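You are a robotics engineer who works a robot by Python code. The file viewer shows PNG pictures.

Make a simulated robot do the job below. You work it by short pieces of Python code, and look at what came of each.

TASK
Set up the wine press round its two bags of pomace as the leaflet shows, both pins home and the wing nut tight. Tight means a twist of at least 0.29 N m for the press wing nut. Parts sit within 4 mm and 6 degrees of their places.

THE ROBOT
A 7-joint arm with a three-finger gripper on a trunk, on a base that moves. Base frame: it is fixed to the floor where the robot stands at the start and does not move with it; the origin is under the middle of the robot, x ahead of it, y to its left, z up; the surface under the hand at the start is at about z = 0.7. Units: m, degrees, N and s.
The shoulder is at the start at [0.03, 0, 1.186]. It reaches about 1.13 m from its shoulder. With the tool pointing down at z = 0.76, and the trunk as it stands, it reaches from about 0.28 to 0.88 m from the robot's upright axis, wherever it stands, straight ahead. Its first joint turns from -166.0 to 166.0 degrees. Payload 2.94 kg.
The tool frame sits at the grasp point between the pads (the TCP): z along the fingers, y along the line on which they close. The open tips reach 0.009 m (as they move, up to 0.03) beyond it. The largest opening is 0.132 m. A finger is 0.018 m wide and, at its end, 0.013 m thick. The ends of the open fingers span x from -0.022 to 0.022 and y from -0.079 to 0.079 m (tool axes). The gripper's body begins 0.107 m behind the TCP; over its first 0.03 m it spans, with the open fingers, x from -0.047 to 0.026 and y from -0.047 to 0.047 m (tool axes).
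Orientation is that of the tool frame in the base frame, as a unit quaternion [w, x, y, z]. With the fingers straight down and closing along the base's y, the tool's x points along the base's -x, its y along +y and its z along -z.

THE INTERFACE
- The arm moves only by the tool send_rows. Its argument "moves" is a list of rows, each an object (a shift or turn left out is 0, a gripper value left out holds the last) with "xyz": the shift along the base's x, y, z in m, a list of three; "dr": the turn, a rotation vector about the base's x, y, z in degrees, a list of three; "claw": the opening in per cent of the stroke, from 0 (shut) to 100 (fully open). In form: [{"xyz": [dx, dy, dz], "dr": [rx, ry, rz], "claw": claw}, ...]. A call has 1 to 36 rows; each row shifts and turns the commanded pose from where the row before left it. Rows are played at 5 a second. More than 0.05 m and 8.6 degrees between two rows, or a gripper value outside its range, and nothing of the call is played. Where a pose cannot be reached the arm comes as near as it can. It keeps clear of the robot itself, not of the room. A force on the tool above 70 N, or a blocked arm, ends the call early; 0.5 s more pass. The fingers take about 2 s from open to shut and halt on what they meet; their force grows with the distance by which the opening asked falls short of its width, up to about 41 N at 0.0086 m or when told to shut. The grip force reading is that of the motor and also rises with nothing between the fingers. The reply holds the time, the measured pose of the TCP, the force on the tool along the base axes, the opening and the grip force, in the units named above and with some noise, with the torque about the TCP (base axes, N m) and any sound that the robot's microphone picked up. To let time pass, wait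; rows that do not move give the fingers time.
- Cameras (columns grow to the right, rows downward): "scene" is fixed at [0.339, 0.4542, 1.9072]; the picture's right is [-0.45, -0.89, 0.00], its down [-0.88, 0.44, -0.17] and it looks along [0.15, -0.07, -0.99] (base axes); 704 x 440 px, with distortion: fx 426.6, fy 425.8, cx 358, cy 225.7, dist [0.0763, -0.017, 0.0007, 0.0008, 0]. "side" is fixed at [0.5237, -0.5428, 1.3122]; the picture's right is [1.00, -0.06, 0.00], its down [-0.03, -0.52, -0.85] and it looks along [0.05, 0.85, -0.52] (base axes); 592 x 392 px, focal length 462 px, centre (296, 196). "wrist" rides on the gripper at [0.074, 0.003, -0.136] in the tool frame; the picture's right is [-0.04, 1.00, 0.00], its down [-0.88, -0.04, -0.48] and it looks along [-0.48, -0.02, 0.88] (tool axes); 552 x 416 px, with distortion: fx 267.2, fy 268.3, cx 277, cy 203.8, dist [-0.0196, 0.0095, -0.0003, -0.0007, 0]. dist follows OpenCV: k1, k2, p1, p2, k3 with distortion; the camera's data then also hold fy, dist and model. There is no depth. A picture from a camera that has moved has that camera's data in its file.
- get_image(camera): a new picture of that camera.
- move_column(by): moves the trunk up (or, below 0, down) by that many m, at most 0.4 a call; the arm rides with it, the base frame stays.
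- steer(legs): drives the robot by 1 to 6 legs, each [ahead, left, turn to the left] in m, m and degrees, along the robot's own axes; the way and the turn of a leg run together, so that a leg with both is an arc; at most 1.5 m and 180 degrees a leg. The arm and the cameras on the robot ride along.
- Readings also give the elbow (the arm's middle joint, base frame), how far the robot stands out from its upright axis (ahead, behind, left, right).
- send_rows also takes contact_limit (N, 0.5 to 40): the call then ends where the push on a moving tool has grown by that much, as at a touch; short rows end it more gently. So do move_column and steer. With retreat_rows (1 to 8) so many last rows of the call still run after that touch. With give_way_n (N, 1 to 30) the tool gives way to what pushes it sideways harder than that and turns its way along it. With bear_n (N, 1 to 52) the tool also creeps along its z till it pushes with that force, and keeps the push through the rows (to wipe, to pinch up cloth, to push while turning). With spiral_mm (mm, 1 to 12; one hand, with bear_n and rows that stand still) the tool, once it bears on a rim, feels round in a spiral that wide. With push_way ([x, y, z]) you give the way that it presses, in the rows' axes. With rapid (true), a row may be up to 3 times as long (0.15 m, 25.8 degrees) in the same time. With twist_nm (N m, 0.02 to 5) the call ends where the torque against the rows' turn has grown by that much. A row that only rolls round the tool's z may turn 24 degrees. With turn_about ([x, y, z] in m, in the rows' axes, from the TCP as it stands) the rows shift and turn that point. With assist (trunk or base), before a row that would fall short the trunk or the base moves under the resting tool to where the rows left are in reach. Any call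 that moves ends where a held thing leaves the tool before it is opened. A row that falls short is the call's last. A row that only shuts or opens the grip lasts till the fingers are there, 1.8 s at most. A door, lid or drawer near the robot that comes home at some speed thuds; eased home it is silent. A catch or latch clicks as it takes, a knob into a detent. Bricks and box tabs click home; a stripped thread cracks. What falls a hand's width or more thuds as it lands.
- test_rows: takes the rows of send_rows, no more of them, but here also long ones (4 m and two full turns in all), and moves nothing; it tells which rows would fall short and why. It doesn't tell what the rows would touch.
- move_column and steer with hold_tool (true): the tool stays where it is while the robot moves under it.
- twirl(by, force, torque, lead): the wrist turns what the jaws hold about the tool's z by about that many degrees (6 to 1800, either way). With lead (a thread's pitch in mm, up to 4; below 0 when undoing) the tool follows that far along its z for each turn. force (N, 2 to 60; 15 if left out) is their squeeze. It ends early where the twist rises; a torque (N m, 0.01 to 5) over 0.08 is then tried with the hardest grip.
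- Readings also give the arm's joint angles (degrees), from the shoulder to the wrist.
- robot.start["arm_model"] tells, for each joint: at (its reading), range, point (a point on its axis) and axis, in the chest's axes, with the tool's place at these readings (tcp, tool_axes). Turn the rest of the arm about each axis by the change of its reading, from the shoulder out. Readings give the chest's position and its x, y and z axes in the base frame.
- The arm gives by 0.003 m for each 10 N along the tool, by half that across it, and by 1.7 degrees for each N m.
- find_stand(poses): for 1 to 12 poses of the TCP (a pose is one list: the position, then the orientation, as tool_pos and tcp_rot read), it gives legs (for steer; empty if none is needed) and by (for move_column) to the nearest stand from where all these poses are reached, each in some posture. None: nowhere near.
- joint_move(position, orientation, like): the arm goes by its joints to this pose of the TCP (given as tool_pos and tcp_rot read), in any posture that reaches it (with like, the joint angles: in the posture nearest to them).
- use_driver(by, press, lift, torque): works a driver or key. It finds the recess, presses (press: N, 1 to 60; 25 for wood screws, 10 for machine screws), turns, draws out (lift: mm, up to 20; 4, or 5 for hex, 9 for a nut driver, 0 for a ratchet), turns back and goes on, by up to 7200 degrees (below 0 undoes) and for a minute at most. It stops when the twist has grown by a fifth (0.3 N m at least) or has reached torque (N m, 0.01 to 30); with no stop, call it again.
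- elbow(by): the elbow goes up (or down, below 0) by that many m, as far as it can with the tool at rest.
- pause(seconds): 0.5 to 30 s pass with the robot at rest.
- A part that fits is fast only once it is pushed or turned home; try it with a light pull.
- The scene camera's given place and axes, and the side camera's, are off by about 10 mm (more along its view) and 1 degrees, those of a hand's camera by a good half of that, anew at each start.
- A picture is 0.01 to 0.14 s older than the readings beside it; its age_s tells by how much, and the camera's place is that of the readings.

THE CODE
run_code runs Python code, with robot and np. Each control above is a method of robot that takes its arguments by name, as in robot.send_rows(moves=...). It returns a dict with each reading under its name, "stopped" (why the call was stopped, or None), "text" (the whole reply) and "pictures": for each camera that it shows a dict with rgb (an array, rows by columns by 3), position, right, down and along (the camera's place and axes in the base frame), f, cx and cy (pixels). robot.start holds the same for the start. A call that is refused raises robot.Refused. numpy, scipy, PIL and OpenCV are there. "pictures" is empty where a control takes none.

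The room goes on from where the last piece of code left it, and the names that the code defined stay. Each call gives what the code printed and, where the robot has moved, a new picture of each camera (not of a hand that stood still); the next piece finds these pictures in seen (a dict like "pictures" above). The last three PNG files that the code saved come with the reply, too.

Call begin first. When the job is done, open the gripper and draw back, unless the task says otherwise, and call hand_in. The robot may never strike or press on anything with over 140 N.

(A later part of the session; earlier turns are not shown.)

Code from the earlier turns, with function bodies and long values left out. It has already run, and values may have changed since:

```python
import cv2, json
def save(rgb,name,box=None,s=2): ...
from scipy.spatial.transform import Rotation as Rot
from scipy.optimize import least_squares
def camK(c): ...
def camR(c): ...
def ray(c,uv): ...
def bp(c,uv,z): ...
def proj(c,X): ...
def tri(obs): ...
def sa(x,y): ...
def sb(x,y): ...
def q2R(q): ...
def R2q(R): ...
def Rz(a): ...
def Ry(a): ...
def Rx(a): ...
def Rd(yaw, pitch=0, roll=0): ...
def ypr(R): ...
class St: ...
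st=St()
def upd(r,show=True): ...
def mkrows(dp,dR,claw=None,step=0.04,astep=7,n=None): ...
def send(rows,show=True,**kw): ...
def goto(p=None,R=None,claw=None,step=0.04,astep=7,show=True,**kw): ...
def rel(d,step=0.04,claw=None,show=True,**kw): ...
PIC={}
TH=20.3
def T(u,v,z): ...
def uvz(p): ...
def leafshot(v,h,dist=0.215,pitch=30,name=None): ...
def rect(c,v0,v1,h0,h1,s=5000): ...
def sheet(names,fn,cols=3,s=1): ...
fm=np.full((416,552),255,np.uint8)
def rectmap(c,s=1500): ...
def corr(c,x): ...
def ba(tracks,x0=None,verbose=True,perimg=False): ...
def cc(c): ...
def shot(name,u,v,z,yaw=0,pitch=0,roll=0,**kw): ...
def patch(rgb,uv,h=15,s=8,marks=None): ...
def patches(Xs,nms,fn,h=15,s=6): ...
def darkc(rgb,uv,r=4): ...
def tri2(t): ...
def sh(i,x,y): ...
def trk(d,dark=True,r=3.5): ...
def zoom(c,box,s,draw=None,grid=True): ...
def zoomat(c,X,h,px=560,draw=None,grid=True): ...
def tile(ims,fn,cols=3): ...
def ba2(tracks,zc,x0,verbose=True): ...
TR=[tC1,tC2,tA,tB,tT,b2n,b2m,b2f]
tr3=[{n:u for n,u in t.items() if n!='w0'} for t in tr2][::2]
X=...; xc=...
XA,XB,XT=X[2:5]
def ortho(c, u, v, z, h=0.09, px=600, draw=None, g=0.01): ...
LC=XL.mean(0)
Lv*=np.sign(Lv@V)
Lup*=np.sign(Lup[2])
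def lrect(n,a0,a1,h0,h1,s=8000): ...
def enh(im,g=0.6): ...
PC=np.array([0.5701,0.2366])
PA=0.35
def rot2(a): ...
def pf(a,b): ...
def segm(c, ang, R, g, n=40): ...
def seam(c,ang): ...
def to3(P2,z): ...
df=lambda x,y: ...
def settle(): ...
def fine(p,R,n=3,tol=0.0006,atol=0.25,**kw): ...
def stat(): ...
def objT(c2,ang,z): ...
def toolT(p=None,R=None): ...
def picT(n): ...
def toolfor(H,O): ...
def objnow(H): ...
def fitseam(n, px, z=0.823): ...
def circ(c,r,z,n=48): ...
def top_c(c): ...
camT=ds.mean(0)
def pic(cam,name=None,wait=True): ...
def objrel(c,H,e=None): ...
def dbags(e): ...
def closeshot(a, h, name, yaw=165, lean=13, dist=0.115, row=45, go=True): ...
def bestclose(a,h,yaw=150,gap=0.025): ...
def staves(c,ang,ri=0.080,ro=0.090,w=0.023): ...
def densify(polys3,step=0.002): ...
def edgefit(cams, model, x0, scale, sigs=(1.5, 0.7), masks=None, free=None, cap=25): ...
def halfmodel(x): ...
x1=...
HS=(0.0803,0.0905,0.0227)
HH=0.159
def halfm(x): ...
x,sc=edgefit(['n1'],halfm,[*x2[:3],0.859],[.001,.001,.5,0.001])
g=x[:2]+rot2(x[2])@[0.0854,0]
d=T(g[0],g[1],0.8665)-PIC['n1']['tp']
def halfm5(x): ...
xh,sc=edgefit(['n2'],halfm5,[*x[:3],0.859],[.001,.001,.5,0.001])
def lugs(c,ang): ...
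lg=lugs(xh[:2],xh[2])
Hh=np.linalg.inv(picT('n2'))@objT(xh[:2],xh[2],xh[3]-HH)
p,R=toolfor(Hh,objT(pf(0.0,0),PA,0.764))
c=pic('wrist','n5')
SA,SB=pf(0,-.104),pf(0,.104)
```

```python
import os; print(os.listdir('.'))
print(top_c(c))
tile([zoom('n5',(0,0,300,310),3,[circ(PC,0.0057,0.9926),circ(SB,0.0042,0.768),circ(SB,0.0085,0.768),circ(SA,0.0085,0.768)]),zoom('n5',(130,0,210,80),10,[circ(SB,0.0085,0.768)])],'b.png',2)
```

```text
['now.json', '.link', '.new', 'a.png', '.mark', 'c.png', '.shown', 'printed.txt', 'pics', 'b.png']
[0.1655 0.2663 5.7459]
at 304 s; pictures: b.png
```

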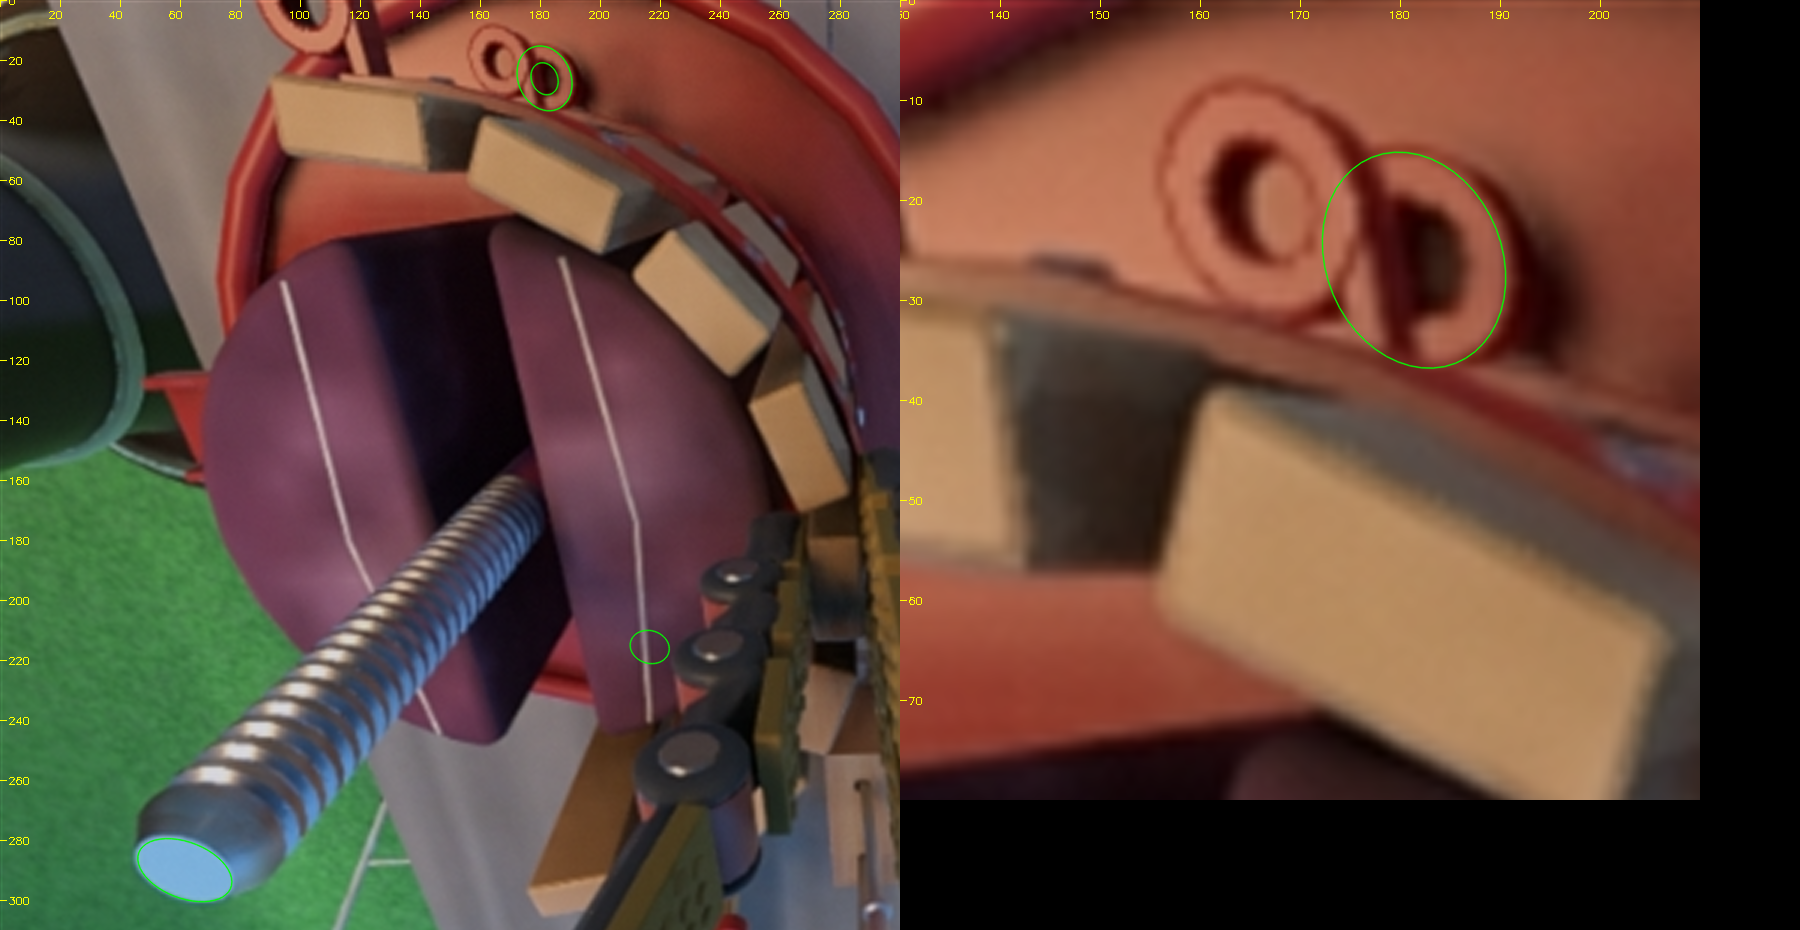

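```python
d=objrel(c,Hh)
zb=(toolT(c['tp'],c['tR'])@Hh)[2,3]
for h in (0.041,0.043,0.045,0.047): print(h,(uvz(bp(cc('n5'),(165.7,20),zb+h))[:2]-SB)*1000, (uvz(bp(cc('n2'),(165.7,20),xh[3]-HH+h))[:2]-lg[0])*1000)
```

```text
obj rel mm [-0.6  0.8] z 0.7654 ang [ 0.1  0.  -0. ] top [0.2 0.3 5.7]
0.041 [-0.545  1.104] [ 0.0625 -0.7222]
0.043 [0.1331 0.8791] [ 0.3529 -0.0681]
0.045 [0.8113 0.6543] [0.6432 0.5859]
0.047 [1.4895 0.4294] [0.9335 1.24  ]
at 304 s; pictures: none, as the robot has not moved
```

```python
def relrot(d,deg,about=None,**kw):
    # shift d (base frame) and turn about the vertical through 'about'
    dR=Rz(deg); d=np.array(d,float)
    if about is not None: a=np.array(about,float); d=d+(dR-np.eye(3))@(st.p-a)*[1,1,0]
    return send(mkrows(d,dR,step=kw.pop('step',0.01)),show=False,**kw)
relrot(T(0.0004,-0.0008,-0.002),0.25,T(*PC,0)); c=pic('wrist','n6'); d=objrel(c,Hh)
r=send(mkrows(T(0,0,-0.01),np.eye(3),step=0.001),contact_limit=3.5,show=False); print(r['stopped']); c=pic('wrist','n7'); stat(); d=objrel(c,Hh)
tile([zoom('n7',(0,0,300,310),3,[circ(PC,0.0057,0.9926),circ(SB,0.0042,0.768),circ(SB,0.0085,0.768),circ(SA,0.0085,0.768)]),zoom('n7',(130,0,210,80),10,[circ(SB,0.0085,0.768),circ(SB,0.0085,0.802)])],'b.png',2)
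```

```text
obj rel mm [-0.7 -0.8] z 0.7625 ang [ 0.7 -0.   0.3] top [2.3 1.  5.7]
stopped in row 6: the force on the tool changed by as much as was asked; the commanded pose now lies on the row's line, as far along as the tool got
t 307.1 uvz [0.6561 0.2364 0.9285] ypr [-89.1  -0.3  -0.1] Fuvz [-0.2  0.  -3.8] M [-0.01 -0.1  -0.02] w 0.0109 g 40.7  
obj rel mm [-0.8 -0.6] z 0.76 ang [ 0.7 -0.1  0.2] top [ 1.6 -0.8  5.7]
at 307 s; pictures: scene, wrist, side, b.png
```

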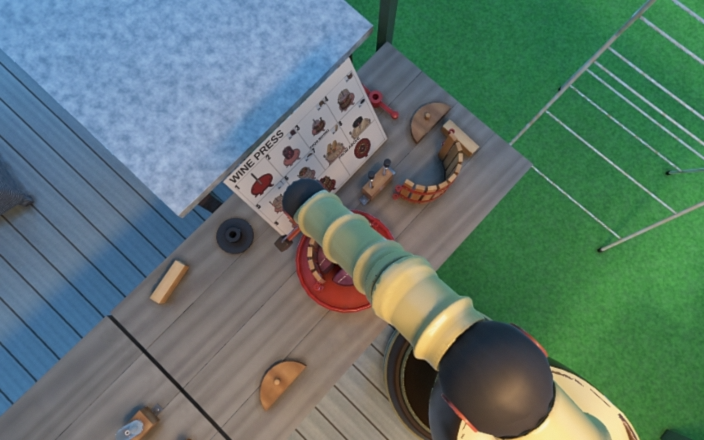

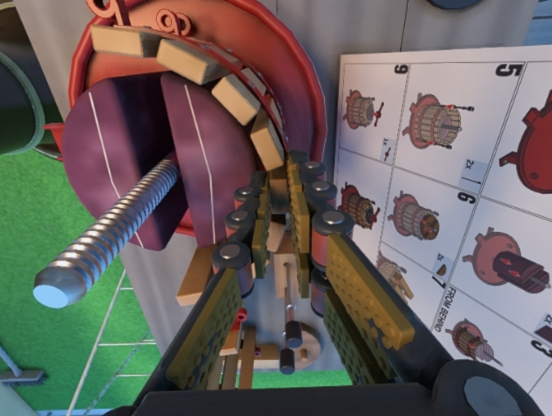

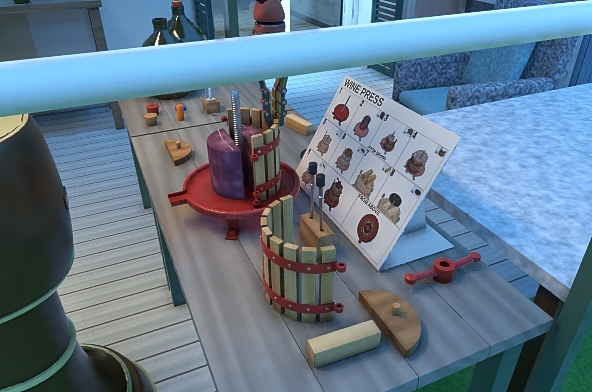

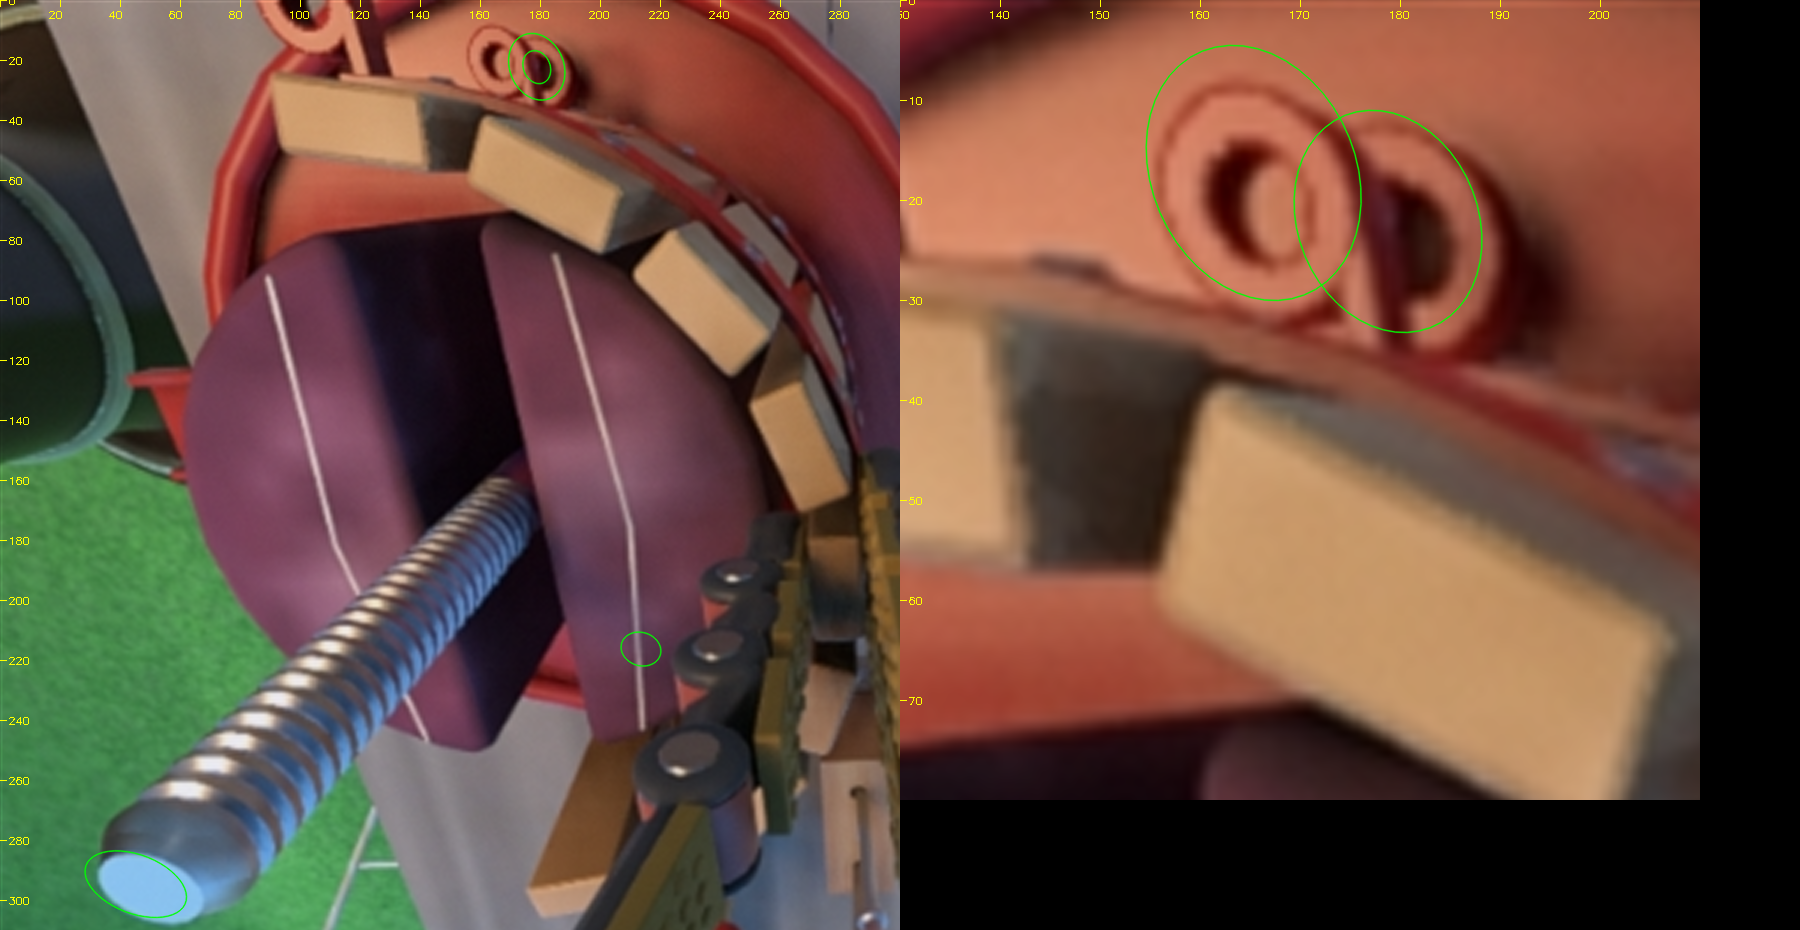

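```python
def pnp(c,Xs,uvs,w=None,sp=0.0008,sr=0.003):
    k=cc(c); Xs=np.array(Xs); uvs=np.array(uvs); w=np.ones(len(Xs)) if w is None else np.array(w)
    s=least_squares(lambda x:np.r_[((proj(corr(k,x),Xs)-uvs)*w[:,None]).ravel()/0.3,x[:3]/sr,x[3:]/sp],np.zeros(6),loss='soft_l1',x_scale=0.001)
    k2=corr(k,s.x); e=proj(k2,Xs)-uvs
    c0=PIC[c] if isinstance(c,str) else c
    # express as a corrected nominal picture
    Rc=Rot.from_rotvec(xc[:3]).as_matrix(); Rn=camR(k2)@Rc.T; out=dict(c0)
    out['right'],out['down'],out['along']=Rn.T; out['position']=k2['position']-Rn@xc[3:6]
    out['tR']=Rn@CAM_R.T; out['tp']=out['position']-out['tR']@camT
    return out,e,s.x
CAM_R=Rot.from_matrix([c['tR'].T@camR(c) for n,c in PIC.items() if c['rgb'].shape[0]==416 and n[0] in 'rlghn']).mean().as_matrix()
allT=TR+tr3; X3=X if np.ndim(X)==2 else None
print(np.shape(X),len(allT))
REF={}
for n in ['c0','c1','c5']:
    ii=[j for j,t in enumerate(allT) if n in t]
    PIC[n+'r'],e,dx=pnp(n,X[ii],[allT[j][n] for j in ii]); print(n,len(ii),np.sqrt((e**2).mean()),dx)
LS=2000; LA=np.arange(-0.15,0.28,1/LS); LH=np.arange(0.125,-0.185,-1/LS)
aa,hh=np.meshgrid(LA,LH); LX=LC-aa[...,None]*Lv+hh[...,None]*Lup
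def lmap(c):
    k=cc(c); Y=(LX.reshape(-1,3)-k['position'])@camR(k)
    ok=((Y[:,2]>0.05)&(np.hypot(Y[:,0],Y[:,1])/np.maximum(Y[:,2],1e-3)<1.5)).reshape(aa.shape)
    xy=Y[:,:2]/np.maximum(Y[:,2:],1e-3); r2=(xy**2).sum(1,keepdims=True); d=k['dist']
    f=1+d[0]*r2+d[1]*r2**2; x_,y_=xy[:,:1],xy[:,1:]
    xd=x_*f+2*d[2]*x_*y_+d[3]*(r2+2*x_**2); yd=y_*f+d[2]*(r2+2*y_**2)+2*d[3]*x_*y_
    p=np.c_[xd*k['f']+k['cx'],yd*k['fy']+k['cy']].reshape(aa.shape+(2,)).astype(np.float32); p[~ok]=-10
    g=cv2.cvtColor(k['rgb'],cv2.COLOR_RGB2GRAY).astype(np.float32)
    return cv2.remap(g,p[...,0],p[...,1],cv2.INTER_CUBIC),p
acc=0;wt=0
for n in ['c0r','c1r','c5r']:
    g,p=lmap(n); m=cv2.remap(fm,p[...,0],p[...,1],cv2.INTER_NEAREST)>0; m=cv2.GaussianBlur(cv2.erode(m.astype(np.uint8),np.ones((15,15))).astype(np.float32),(0,0),3)
    acc=acc+g/np.percentile(g[m>.9],80)*m; wt=wt+m
LREF=(acc/np.maximum(wt,1e-3)).astype(np.float32)
LP=cv2.goodFeaturesToTrack(cv2.GaussianBlur(LREF,(0,0),1.5),120,0.02,28,mask=np.pad(np.full((aa.shape[0]-80,aa.shape[1]-80),255,np.uint8),40),blockSize=15).reshape(-1,2).astype(int)
def leafmatch(c):
    g,p=lmap(c); Xs=[];uv=[];h=24;s=10
    for x_,y_ in LP:
        q=p[y_-h:y_+h+1:h,x_-h:x_+h+1:h].reshape(-1,2)
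        if q.min()<2 or q[:,0].max()>549 or q[:,1].max()>413: continue
        m=cv2.matchTemplate(g[y_-h-s:y_+h+s+1,x_-h-s:x_+h+s+1],LREF[y_-h:y_+h+1,x_-h:x_+h+1],cv2.TM_CCOEFF_NORMED)
        j,i=np.unravel_index(m.argmax(),m.shape)
        if m[j,i]<0.88 or not(0<i<2*s and 0<j<2*s): continue
        dx=(m[j,i-1]-m[j,i+1])/(2*(m[j,i-1]-2*m[j,i]+m[j,i+1])); dy=(m[j-1,i]-m[j+1,i])/(2*(m[j-1,i]-2*m[j,i]+m[j+1,i]))
        Xs.append(LX[y_,x_]); uv.append(cv2.remap(p,np.float32([[x_+i-s+dx]]),np.float32([[y_+j-s+dy]]),cv2.INTER_LINEAR)[0,0])
    return Xs,uv
def reg(n,extra=[],top=True,verbose=True):
    c=PIC[n]; Xs,uv=leafmatch(c); nl=len(Xs); w=[0.6]*nl
    if top:
        q=proj(cc(c),XT)
        if 15<q[0]<537 and 15<q[1]<385:
            e=top_c(c)
            if 5.3<e[2]<6.1: Xs.append(T(*PC,0.9926)); uv.append(proj(cc(c),T(*(PC+e[:2]/1000),0.9926))); w.append(1)
    for Xe,u_ in extra: Xs.append(Xe); uv.append(u_); w.append(1)
    if not Xs: print('no features'); return c
    o,e,dx=pnp(c,Xs,uv,w); PIC[n]=o
    if verbose: print('reg',n,'leaf',nl,'rms',np.sqrt((e[:nl]**2).mean()).round(2) if nl else '','other',e[nl:].round(1).tolist(),'shift',(uvz(o['position']-c['position'])*1000).round(1),'rot',np.degrees(dx[:3]).round(2))
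    return o
save(np.clip(LREF*200,0,255),'a.png',None,1)
for n in ['n5','n6','n7']:
    o=reg(n); objrel(o,Hh,np.zeros(3))
tile([zoom(n,(130,0,210,80),10,[circ(SB,0.0085,0.768),circ(SB,0.0085,z)]) for n,z in (('n5',0.8085),('n7',0.802))],'b.png',2)
```

```text
(80, 3) 80
c0 74 0.10291174180632713 [-0.0006  0.0018  0.0002  0.0002 -0.0007 -0.0008]
c1 53 0.1712988672227545 [ 0.002   0.0017 -0.0001  0.0003  0.     -0.0003]
c5 58 0.1066933037406587 [-0.0003  0.0013  0.0009  0.0001 -0.     -0.    ]
reg n5 leaf 63 rms 0.25 other [[-0.2, 0.0]] shift [-0.2 -0.7 -0.2] rot [ 0.1  -0.06  0.  ]
obj rel mm [-0.6  0.4] z 0.7652 ang [ 0.2  0.  -0. ] top [0. 0. 0.]
reg n6 leaf 59 rms 0.11 other [[-0.2, 0.0]] shift [-1.2 -0.6  0.4] rot [-0.04 -0.15  0.1 ]
obj rel mm [-0.1 -0.4] z 0.763 ang [0.7 0.  0.3] top [0. 0. 0.]
reg n7 leaf 59 rms 0.18 other [[-0.2, -0.0]] shift [-1.1  0.9  0.4] rot [ 0.1  -0.03  0.07]
obj rel mm [ 0.1 -0.6] z 0.7603 ang [ 0.7 -0.2  0.2] top [0. 0. 0.]
at 307 s; pictures: a.png, b.png
```

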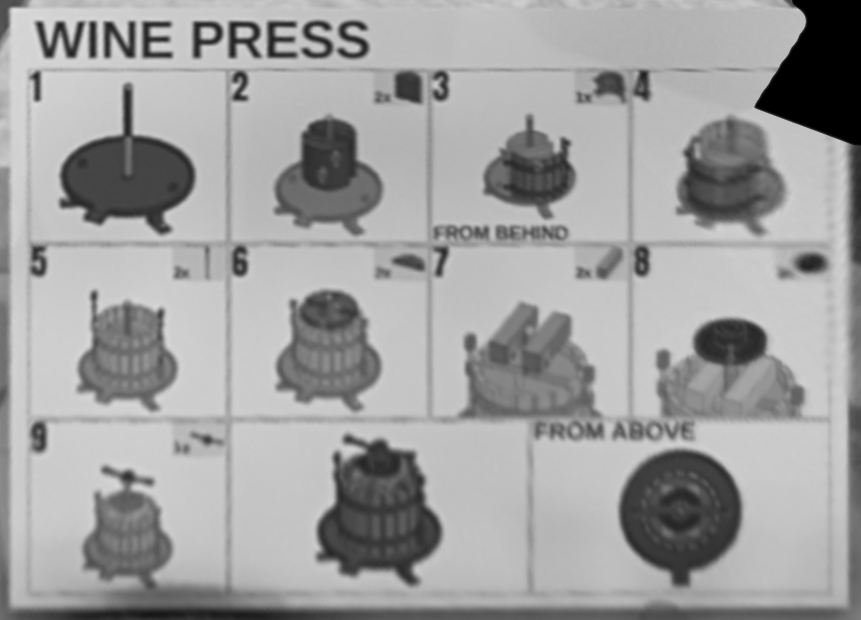

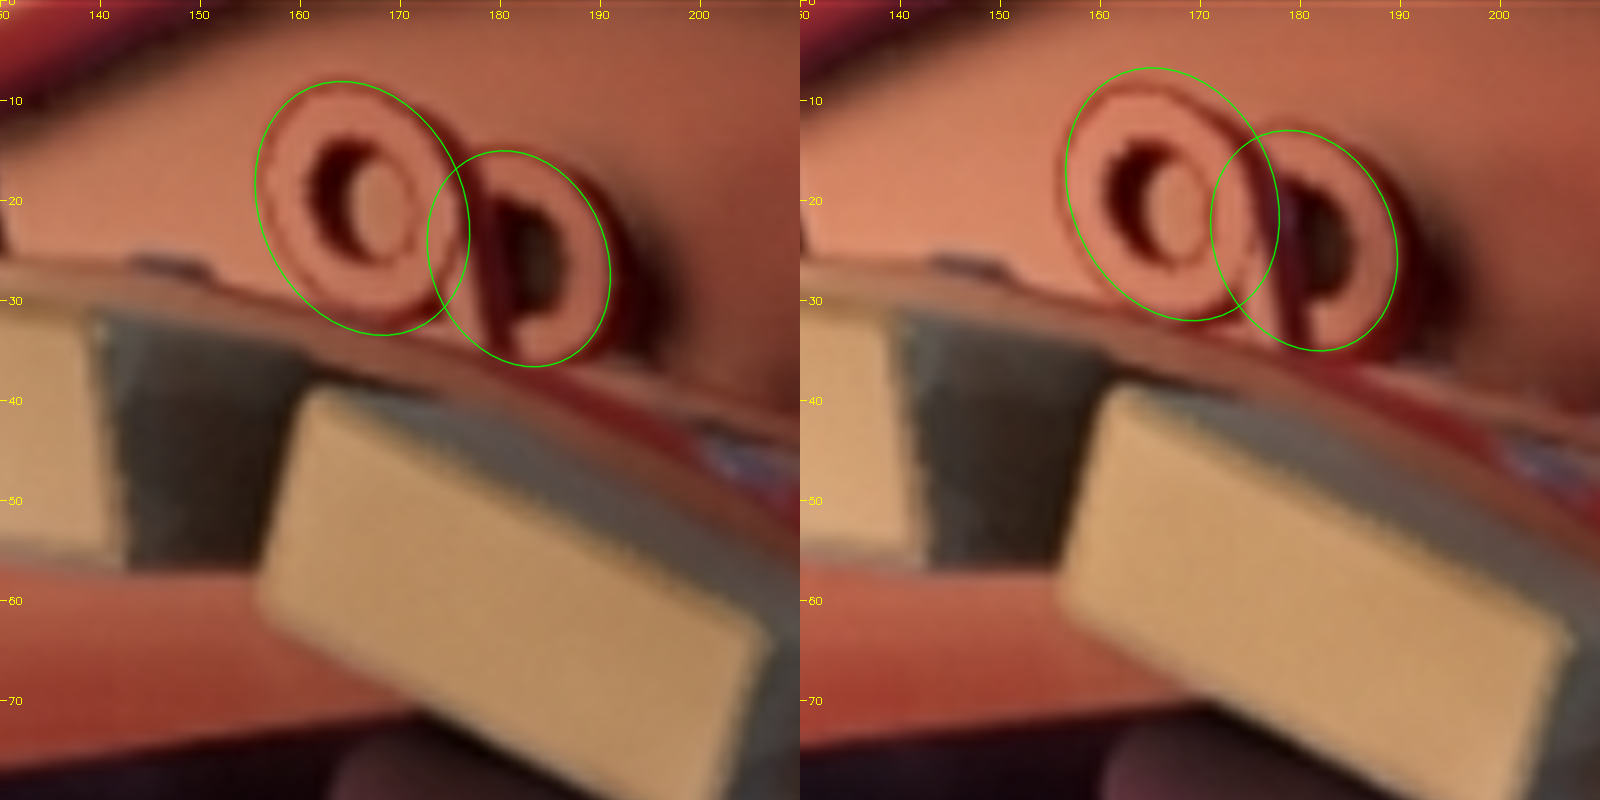

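```python
def look(n,H=None):
    pic('wrist',n); o=reg(n)
    if H is not None: return objrel(o,H,np.zeros(3))
relrot(T(0,0.0004,0),-0.25,T(*PC,0)); look('n8',Hh); stat()
rel(T(0,0,-0.0012),show=False); look('n9',Hh); stat()
```

```text
reg n8 leaf 58 rms 0.12 other [[-0.2, -0.0]] shift [-1.2  0.8  0.4] rot [ 0.09 -0.02  0.07]
obj rel mm [ 0.1 -0.6] z 0.7603 ang [ 0.7 -0.2  0.2] top [0. 0. 0.]
t 307.8 uvz [0.6561 0.2364 0.9285] ypr [-89.1  -0.3  -0.1] Fuvz [-0.   0.3 -4.2] M [ 0.05 -0.12  0.01] w 0.0109 g 40.4  
reg n9 leaf 59 rms 0.19 other [[-0.2, -0.0]] shift [-0.5  0.9  0.2] rot [ 0.06 -0.02  0.01]
obj rel mm [-0.3 -0.9] z 0.76 ang [0.7 0.  0.1] top [0. 0. 0.]
t 309.0 uvz [0.6561 0.2366 0.928 ] ypr [-89.1  -0.3  -0.2] Fuvz [ 0.2  0.5 -2.1] M [-0.1  -0.01 -0.03] w 0.0109 g 40.4
at 309 s; pictures: scene, wrist, side
```

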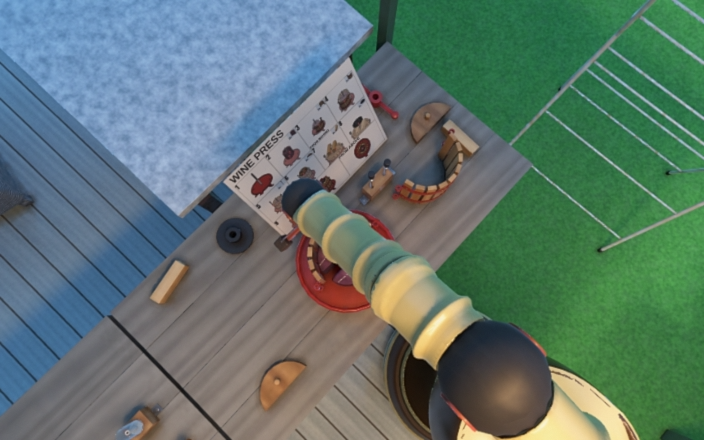

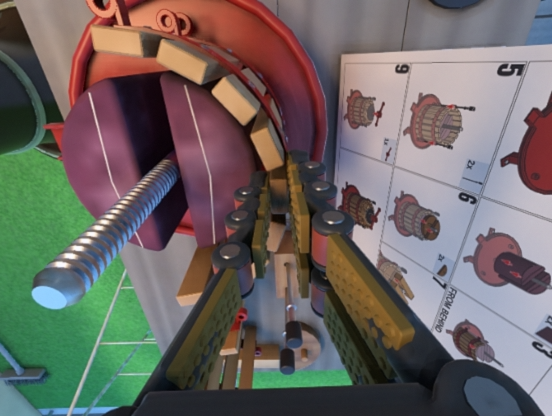

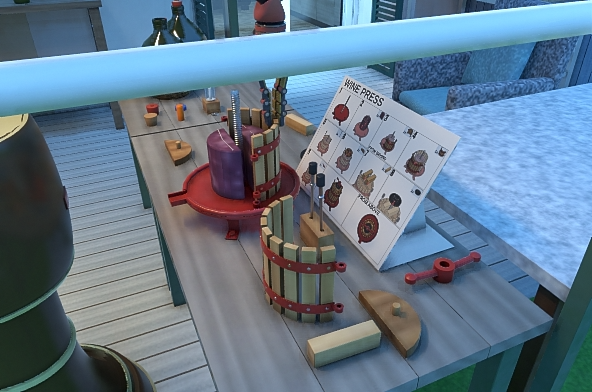

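```python
relrot(T(0.0002,0.0007,0.0025),-0.2,T(*PC,0)); look('n10',Hh); stat()
rel(T(0,0,-0.0025),step=0.001,show=False); look('n11',Hh); stat()
```

```text
reg n10 leaf 58 rms 0.11 other [[-0.2, -0.0]] shift [-0.4 -0.4  0.1] rot [ 0.02 -0.05  0.1 ]
obj rel mm [0.5 0.1] z 0.7614 ang [ 0.7 -0.2  0.2] top [0. 0. 0.]
t 310.1 uvz [0.6564 0.2382 0.9304] ypr [-89.1  -0.3  -0. ] Fuvz [-0.3  0.1 -4. ] M [-0.02 -0.14 -0.04] w 0.0109 g 40.8  
reg n11 leaf 59 rms 0.15 other [[-0.2, -0.0]] shift [-0.4  0.2 -0.1] rot [-0.06 -0.01  0.07]
obj rel mm [-0.7  0.7] z 0.7601 ang [0.3 0.1 0.1] top [0. 0. 0.]
t 311.3 uvz [0.6563 0.2382 0.9288] ypr [-89.3  -0.4  -0.3] Fuvz [ 0.3 -0.1 -2.3] M [-0.2  -0.1   0.04] w 0.0109 g 41.5
at 311 s; pictures: scene, wrist, side
```

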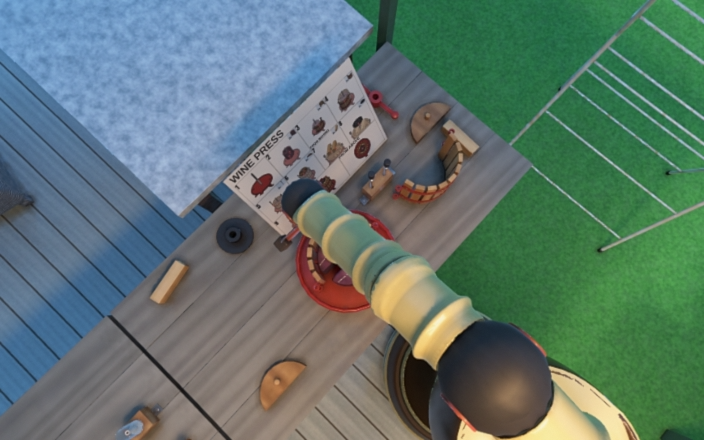

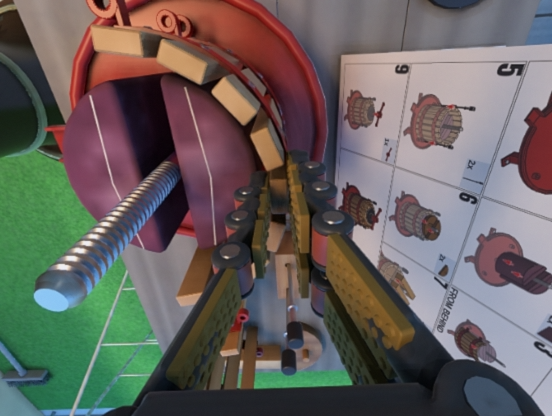

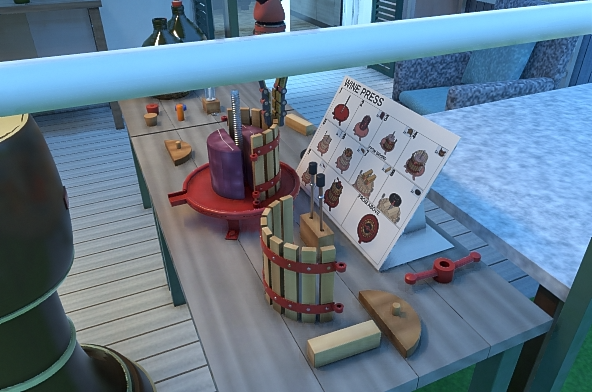

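```python
send([{'claw':11}],show=False); send([{'claw':20}],show=False); settle(); stat()
rel([0,0,0.04],step=0.01,contact_limit=3,show=False); rel([0,0,0.08],claw=60,show=False)
def above(pt,z,yaw,name,pitch=0):
    R=Rd(TH+yaw,pitch); o=R@(camT+CAM_R@xc[3:6]); p=T(pt[0],pt[1],0)-o; p[2]=z
    goto(p,R,show=False); pic('wrist',name); o=reg(name); print('cam off',((uvz(cc(name)['position'])[:2]-pt)*1000).round(1)); return o
goto(T(0.65,0.30,1.05),Rd(TH),show=False)
above(SB,1.04,0,'o1'); above(SA,1.04,0,'o2')
def lugview(n,Sx,z): return ortho(n,Sx[0],Sx[1],z,0.015,600,[uvz(circ(Sx,0.0042,0)),uvz(circ(Sx,0.0085,0)),[Sx]],g=0.002)
tile([lugview('o1',SB,0.893),lugview('o2',SA,0.884)],'a.png',2)
```

```text
t 313.3 uvz [0.656  0.2381 0.9285] ypr [-89.5  -0.1  -0.1] Fuvz [-0.3 -0.4 -0.3] M [-0.    0.02 -0.02] w 0.0265 g 0.1  
reg o1 leaf 78 rms 0.07 other [[-0.0, -0.1]] shift [-0.8 -0.1 -0.4] rot [-0.03  0.06  0.01]
cam off [-0.6  1.5]
reg o2 leaf 64 rms 0.12 other [] shift [ 0.3  0.1 -0. ] rot [-0.03 -0.02 -0.04]
cam off [-1.1 -3.5]
at 325 s; pictures: scene, wrist, side, a.png
```

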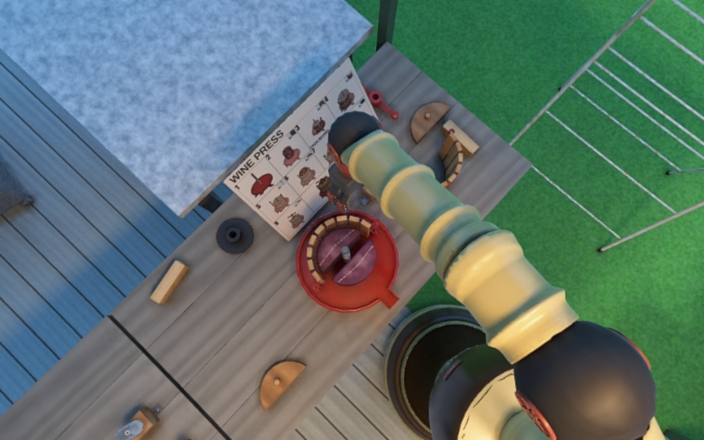

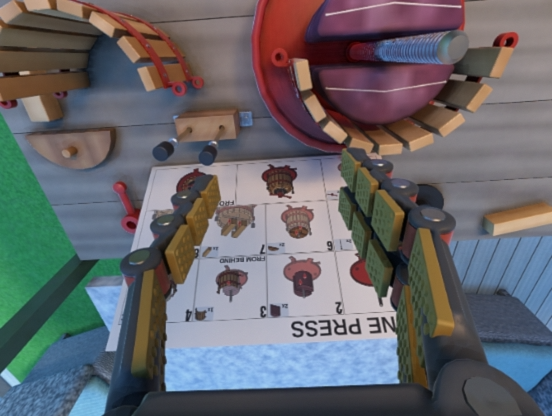

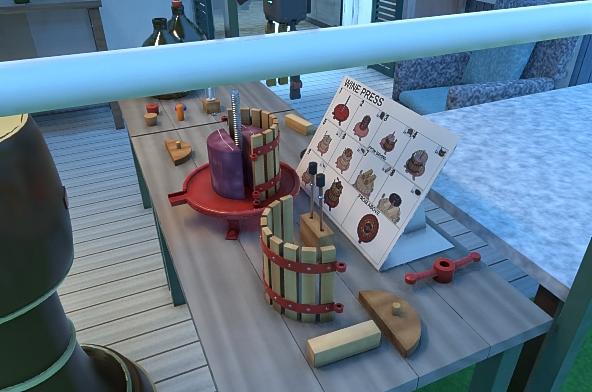

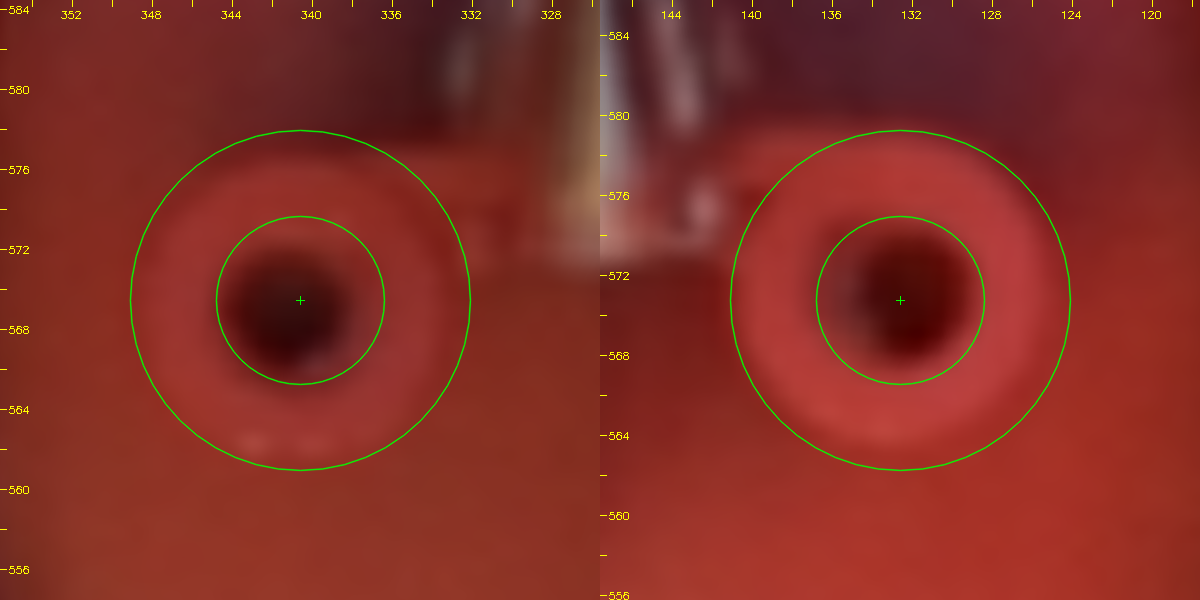

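```python
g=x1[:2]+rot2(x1[2])@[0.0854,0]; Rg=Rd(TH+x1[2]-90)
goto(T(g[0],g[1],1.04),Rg,claw=30,show=False)
goto(T(g[0],g[1],0.915),Rg,show=False)
pic('wrist','p1'); stat()
x,sc=edgefit(['p1'],halfm,[*x1[:3],0.859],[.001,.001,.5,0.001]); print(x,sc)
tile([ortho('p1',0.58,-0.095,x[3],0.12,900,staves(x[:2],x[2],*HS))],'a.png',1)
```

```text
t 330.6 uvz [ 0.5151 -0.0972  0.9135] ypr [90.2 -0.   0. ] Fuvz [-0.2  0.2  0.1] M [-0.02  0.02 -0.04] w 0.0399 g 0.1  
[  0.6002  -0.0949 180.3152   0.859 ] 1.2590825544064903
at 331 s; pictures: scene, wrist, side, a.png
```

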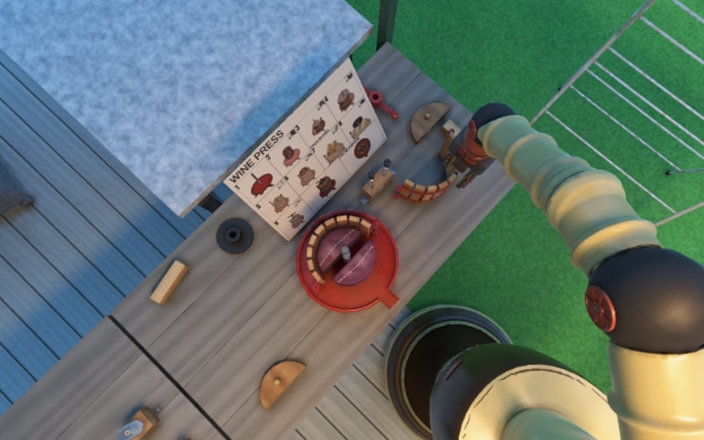

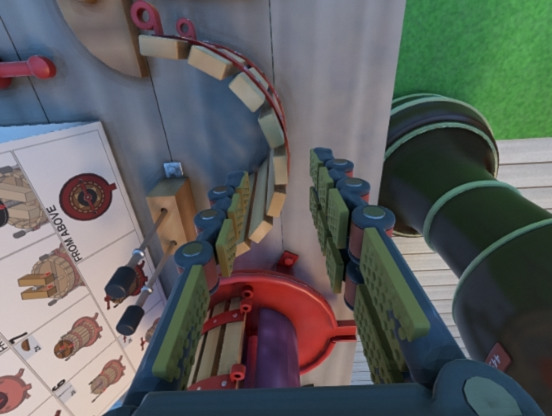

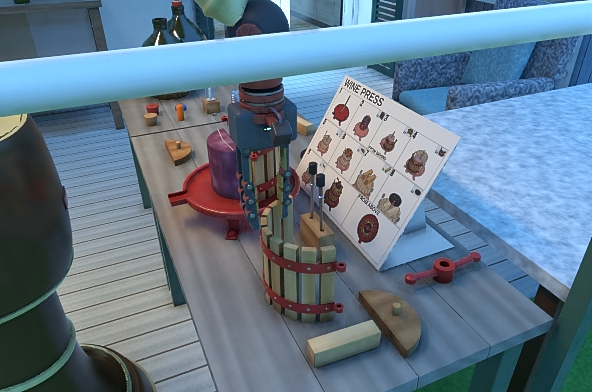

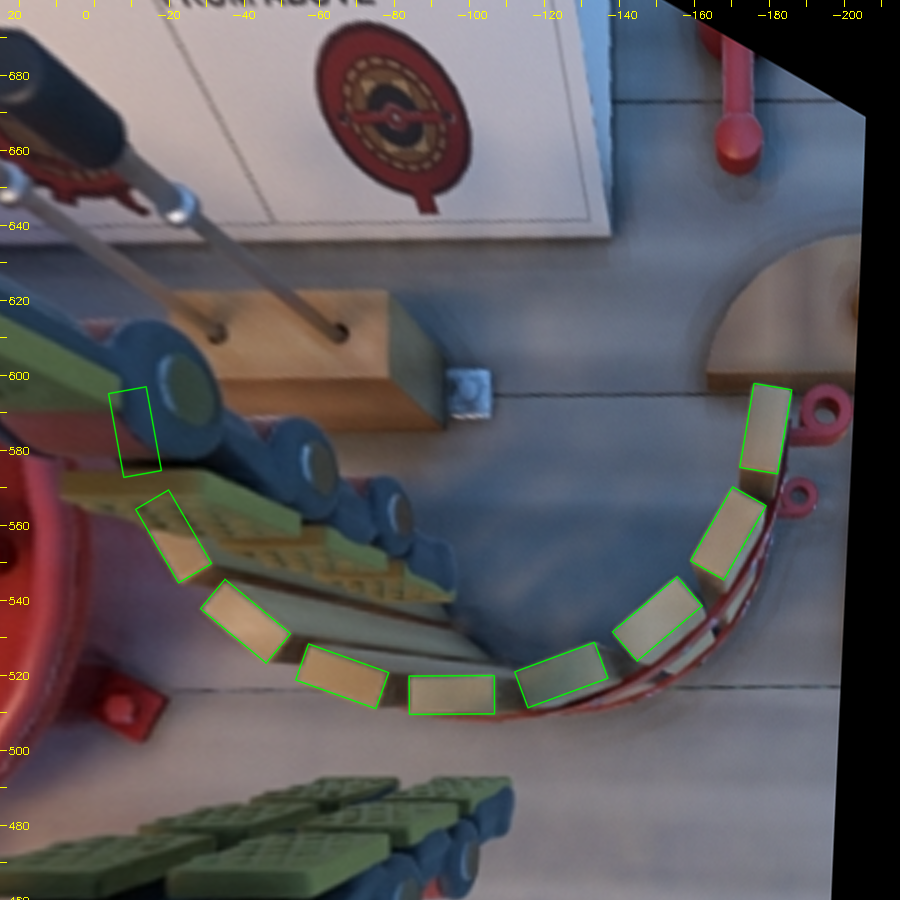

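```python
g=x[:2]+rot2(x[2])@[0.0854,0]
d=T(g[0],g[1],0.8665)-PIC['p1']['tp']; print(uvz(d))
rel(d,step=0.01,contact_limit=4,show=False); settle(); stat()
assert not st.r['stopped'] and abs(st.p[2]-0.8665)<0.003
send([{'claw':14}],show=False)
send([{'claw':0}],show=False); pic('wrist','p2'); stat()
rel([0,0,0.015],step=0.005,show=False); pic('wrist','p3'); stat()
xh,sc=edgefit(['p2'],halfm5,[*x[:3],0.859],[.001,.001,.5,0.001]); print(xh,sc)
Hh=np.linalg.inv(picT('p2'))@objT(xh[:2],xh[2],xh[3]-HH); print(Hh)
tile([zoom('p2',(80,0,380,260),3,halfm5(xh)),zoom('p3',(80,0,380,260),3)],'a.png',2)
assert st.r['mean force'][2]<-3
rel(T(-0.02,0,0.21),step=0.03,show=False)
p,R=toolfor(Hh,objT(pf(-0.045,-0.2),180+PA,0.93)); print(uvz(p),ypr(R)); goto(p,R,step=0.02,show=False)
p,R=toolfor(Hh,objT(pf(-0.045,0),180+PA,0.93)); goto(p,R,step=0.02,show=False)
p,R=toolfor(Hh,objT(pf(-0.026,0),180+PA,0.91)); goto(p,R,step=0.01,show=False)
look('p4',Hh); stat()
```

```text
[-0.0009  0.0011 -0.0475]
t 334.1 uvz [ 0.5155 -0.0951  0.8658] ypr [90.2 -0.   0. ] Fuvz [-0.3 -0.2  0.4] M [0.01 0.02 0.  ] w 0.0399 g 0.1  
t 336.8 uvz [ 0.5144 -0.0942  0.865 ] ypr [90.9 -0.1 -0.2] Fuvz [-0.6  0.4  0.6] M [0.17 0.03 0.08] w 0.0107 g 41.0  
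t 338.4 uvz [ 0.5145 -0.095   0.8792] ypr [90.9 -0.  -0.2] Fuvz [ 0.4 -0.3 -4.3] M [-0.01  0.2   0.01] w 0.0107 g 40.5  
[  0.6     -0.0939 180.3643   0.8593] 1.0905078121094227
[[-0.0092  1.      0.0022  0.0007]
 [ 1.      0.0092 -0.0039 -0.0855]
 [-0.0039  0.0021 -1.      0.1656]
 [ 0.      0.      0.      1.    ]]
[0.4402 0.0361 1.0953] [111.175   -0.1243  -0.2241]
reg p4 leaf 22 rms 0.08 other [[0.2, 0.1]] shift [-1.1  1.   0.5] rot [ 0.   -0.14 -0.05]
obj rel mm [-27.5   2.4] z 0.91 ang [-179.8   -0.     0. ] top [0. 0. 0.]
t 347.9 uvz [0.4573 0.2383 1.0746] ypr [90.9 -0.  -0.2] Fuvz [ 0.2 -0.2 -4.3] M [ 0.02  0.12 -0.04] w 0.0107 g 40.2
at 348 s; pictures: scene, wrist, side, a.png
```

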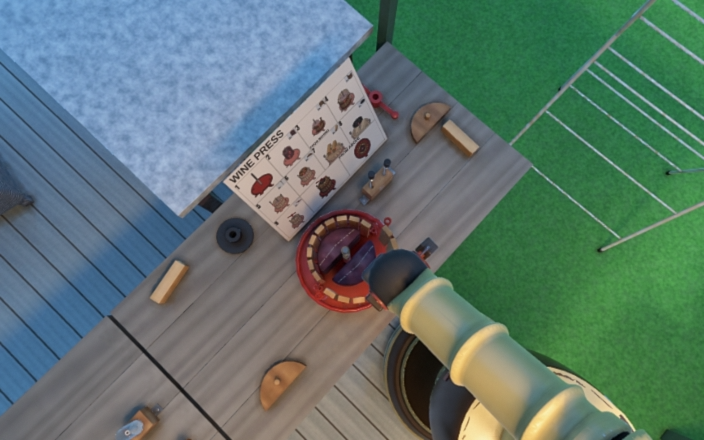

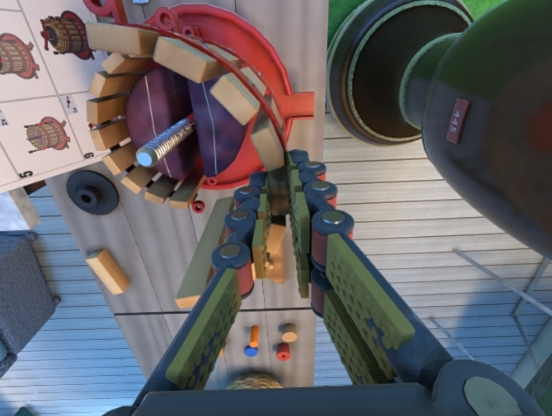

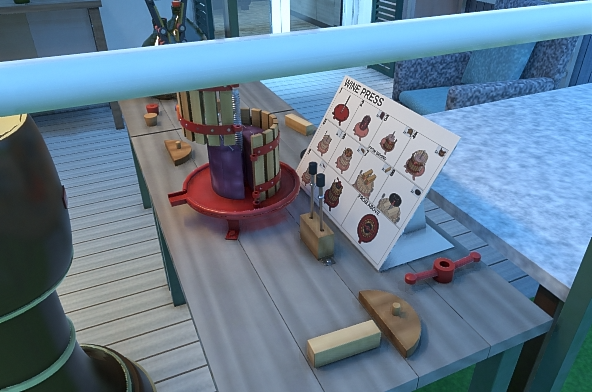

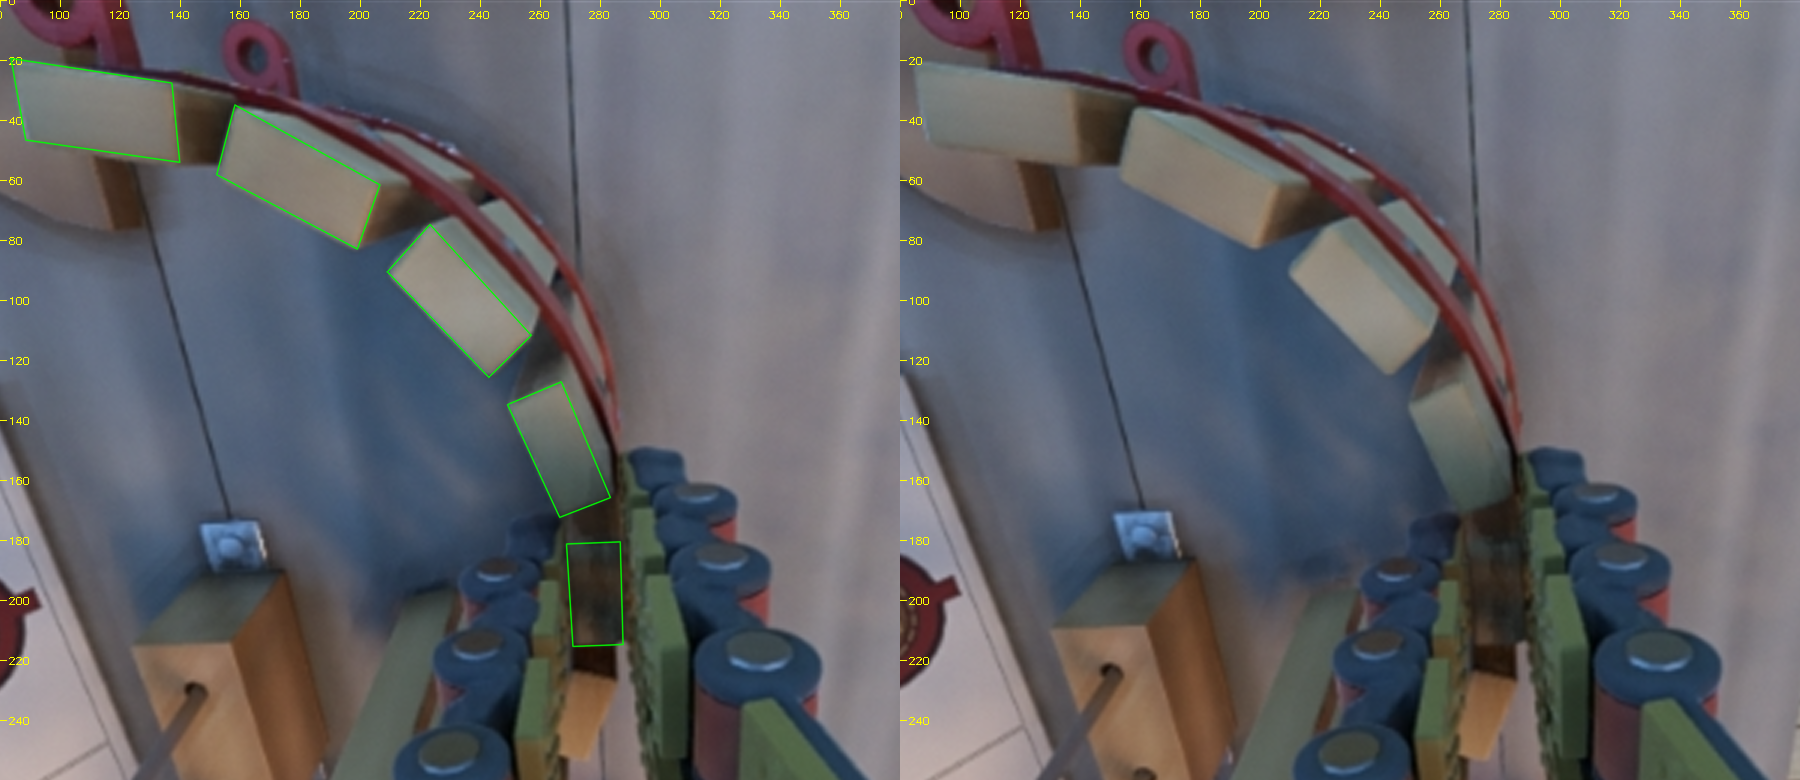

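```python
def half6(n,H0):
    M0=picT(n)@H0
    base=[np.c_[s,np.full(5,HH)] for s in staves([0,0],0,*HS)[4:]]
    t=np.linspace(0,2*np.pi,13); base+=[np.c_[r*np.cos(t),0.104+r*np.sin(t),np.full(13,0.0435)] for r in (0.0040,0.0078)]*3
    def MM(x):
        D=np.eye(4); D[:3,:3]=Rot.from_rotvec(x[3:]).as_matrix(); piv=np.array([0.085,0,HH-0.01]); D[:3,3]=x[:3]+piv-D[:3,:3]@piv; return M0@D
    model=lambda x:[b@MM(x)[:3,:3].T+MM(x)[:3,3] for b in base]
    x,sc=edgefit([n],model,np.zeros(6),[.0004,.0004,.0006,.003,.003,.003],sigs=(1.0,0.7)); print(n,x[:3]*1000,np.degrees(x[3:]),sc)
    return np.linalg.inv(picT(n))@MM(x),model(x)
Hs_=[half6(n,Hh) for n in ['p2','p3','p4']]
tile([zoom(n,(80,0,300,230),3.5,h[1]) for n,h in zip(['p3','p4'],Hs_[1:])],'a.png',2)
for h in Hs_: print(h[0][:3,3],np.degrees(Rot.from_matrix(h[0][:3,:3]@Hh[:3,:3].T).as_rotvec()))
p,R=toolfor(Hh,objT(pf(-0.025,0),180+PA,0.767)); goto(p,R,step=0.01,contact_limit=3,show=False)
look('p5',Hh); stat()
```

```text
p2 [-0.0371 -0.0366  0.1584] [-0.3818  0.2919  0.0246] 1.0622991684434597
p3 [-0.2315  0.4375 -0.4402] [-0.1711  0.1763 -0.236 ] 1.0216512375914741
p4 [0.3421 0.2874 0.2424] [-0.1511 -0.2058  0.3108] 1.1705903384165521
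[-0.0004 -0.0863  0.165 ] [ 0.2954 -0.3792 -0.0225]
[ 0.001  -0.0861  0.1658] [ 0.1773 -0.1686  0.237 ]
[ 0.0001 -0.0846  0.1656] [-0.2038 -0.1542 -0.3106]
no features
obj rel mm [-22.5  -2. ] z 0.7668 ang [-179.6    0.1    0.3] top [0. 0. 0.]
t 354.7 uvz [0.4611 0.2361 0.9317] ypr [90.9 -0.5 -0.3] Fuvz [ 0.2  0.  -4.2] M [0.01 0.14 0.  ] w 0.0107 g 40.8
at 355 s; pictures: scene, wrist, side, a.png
```

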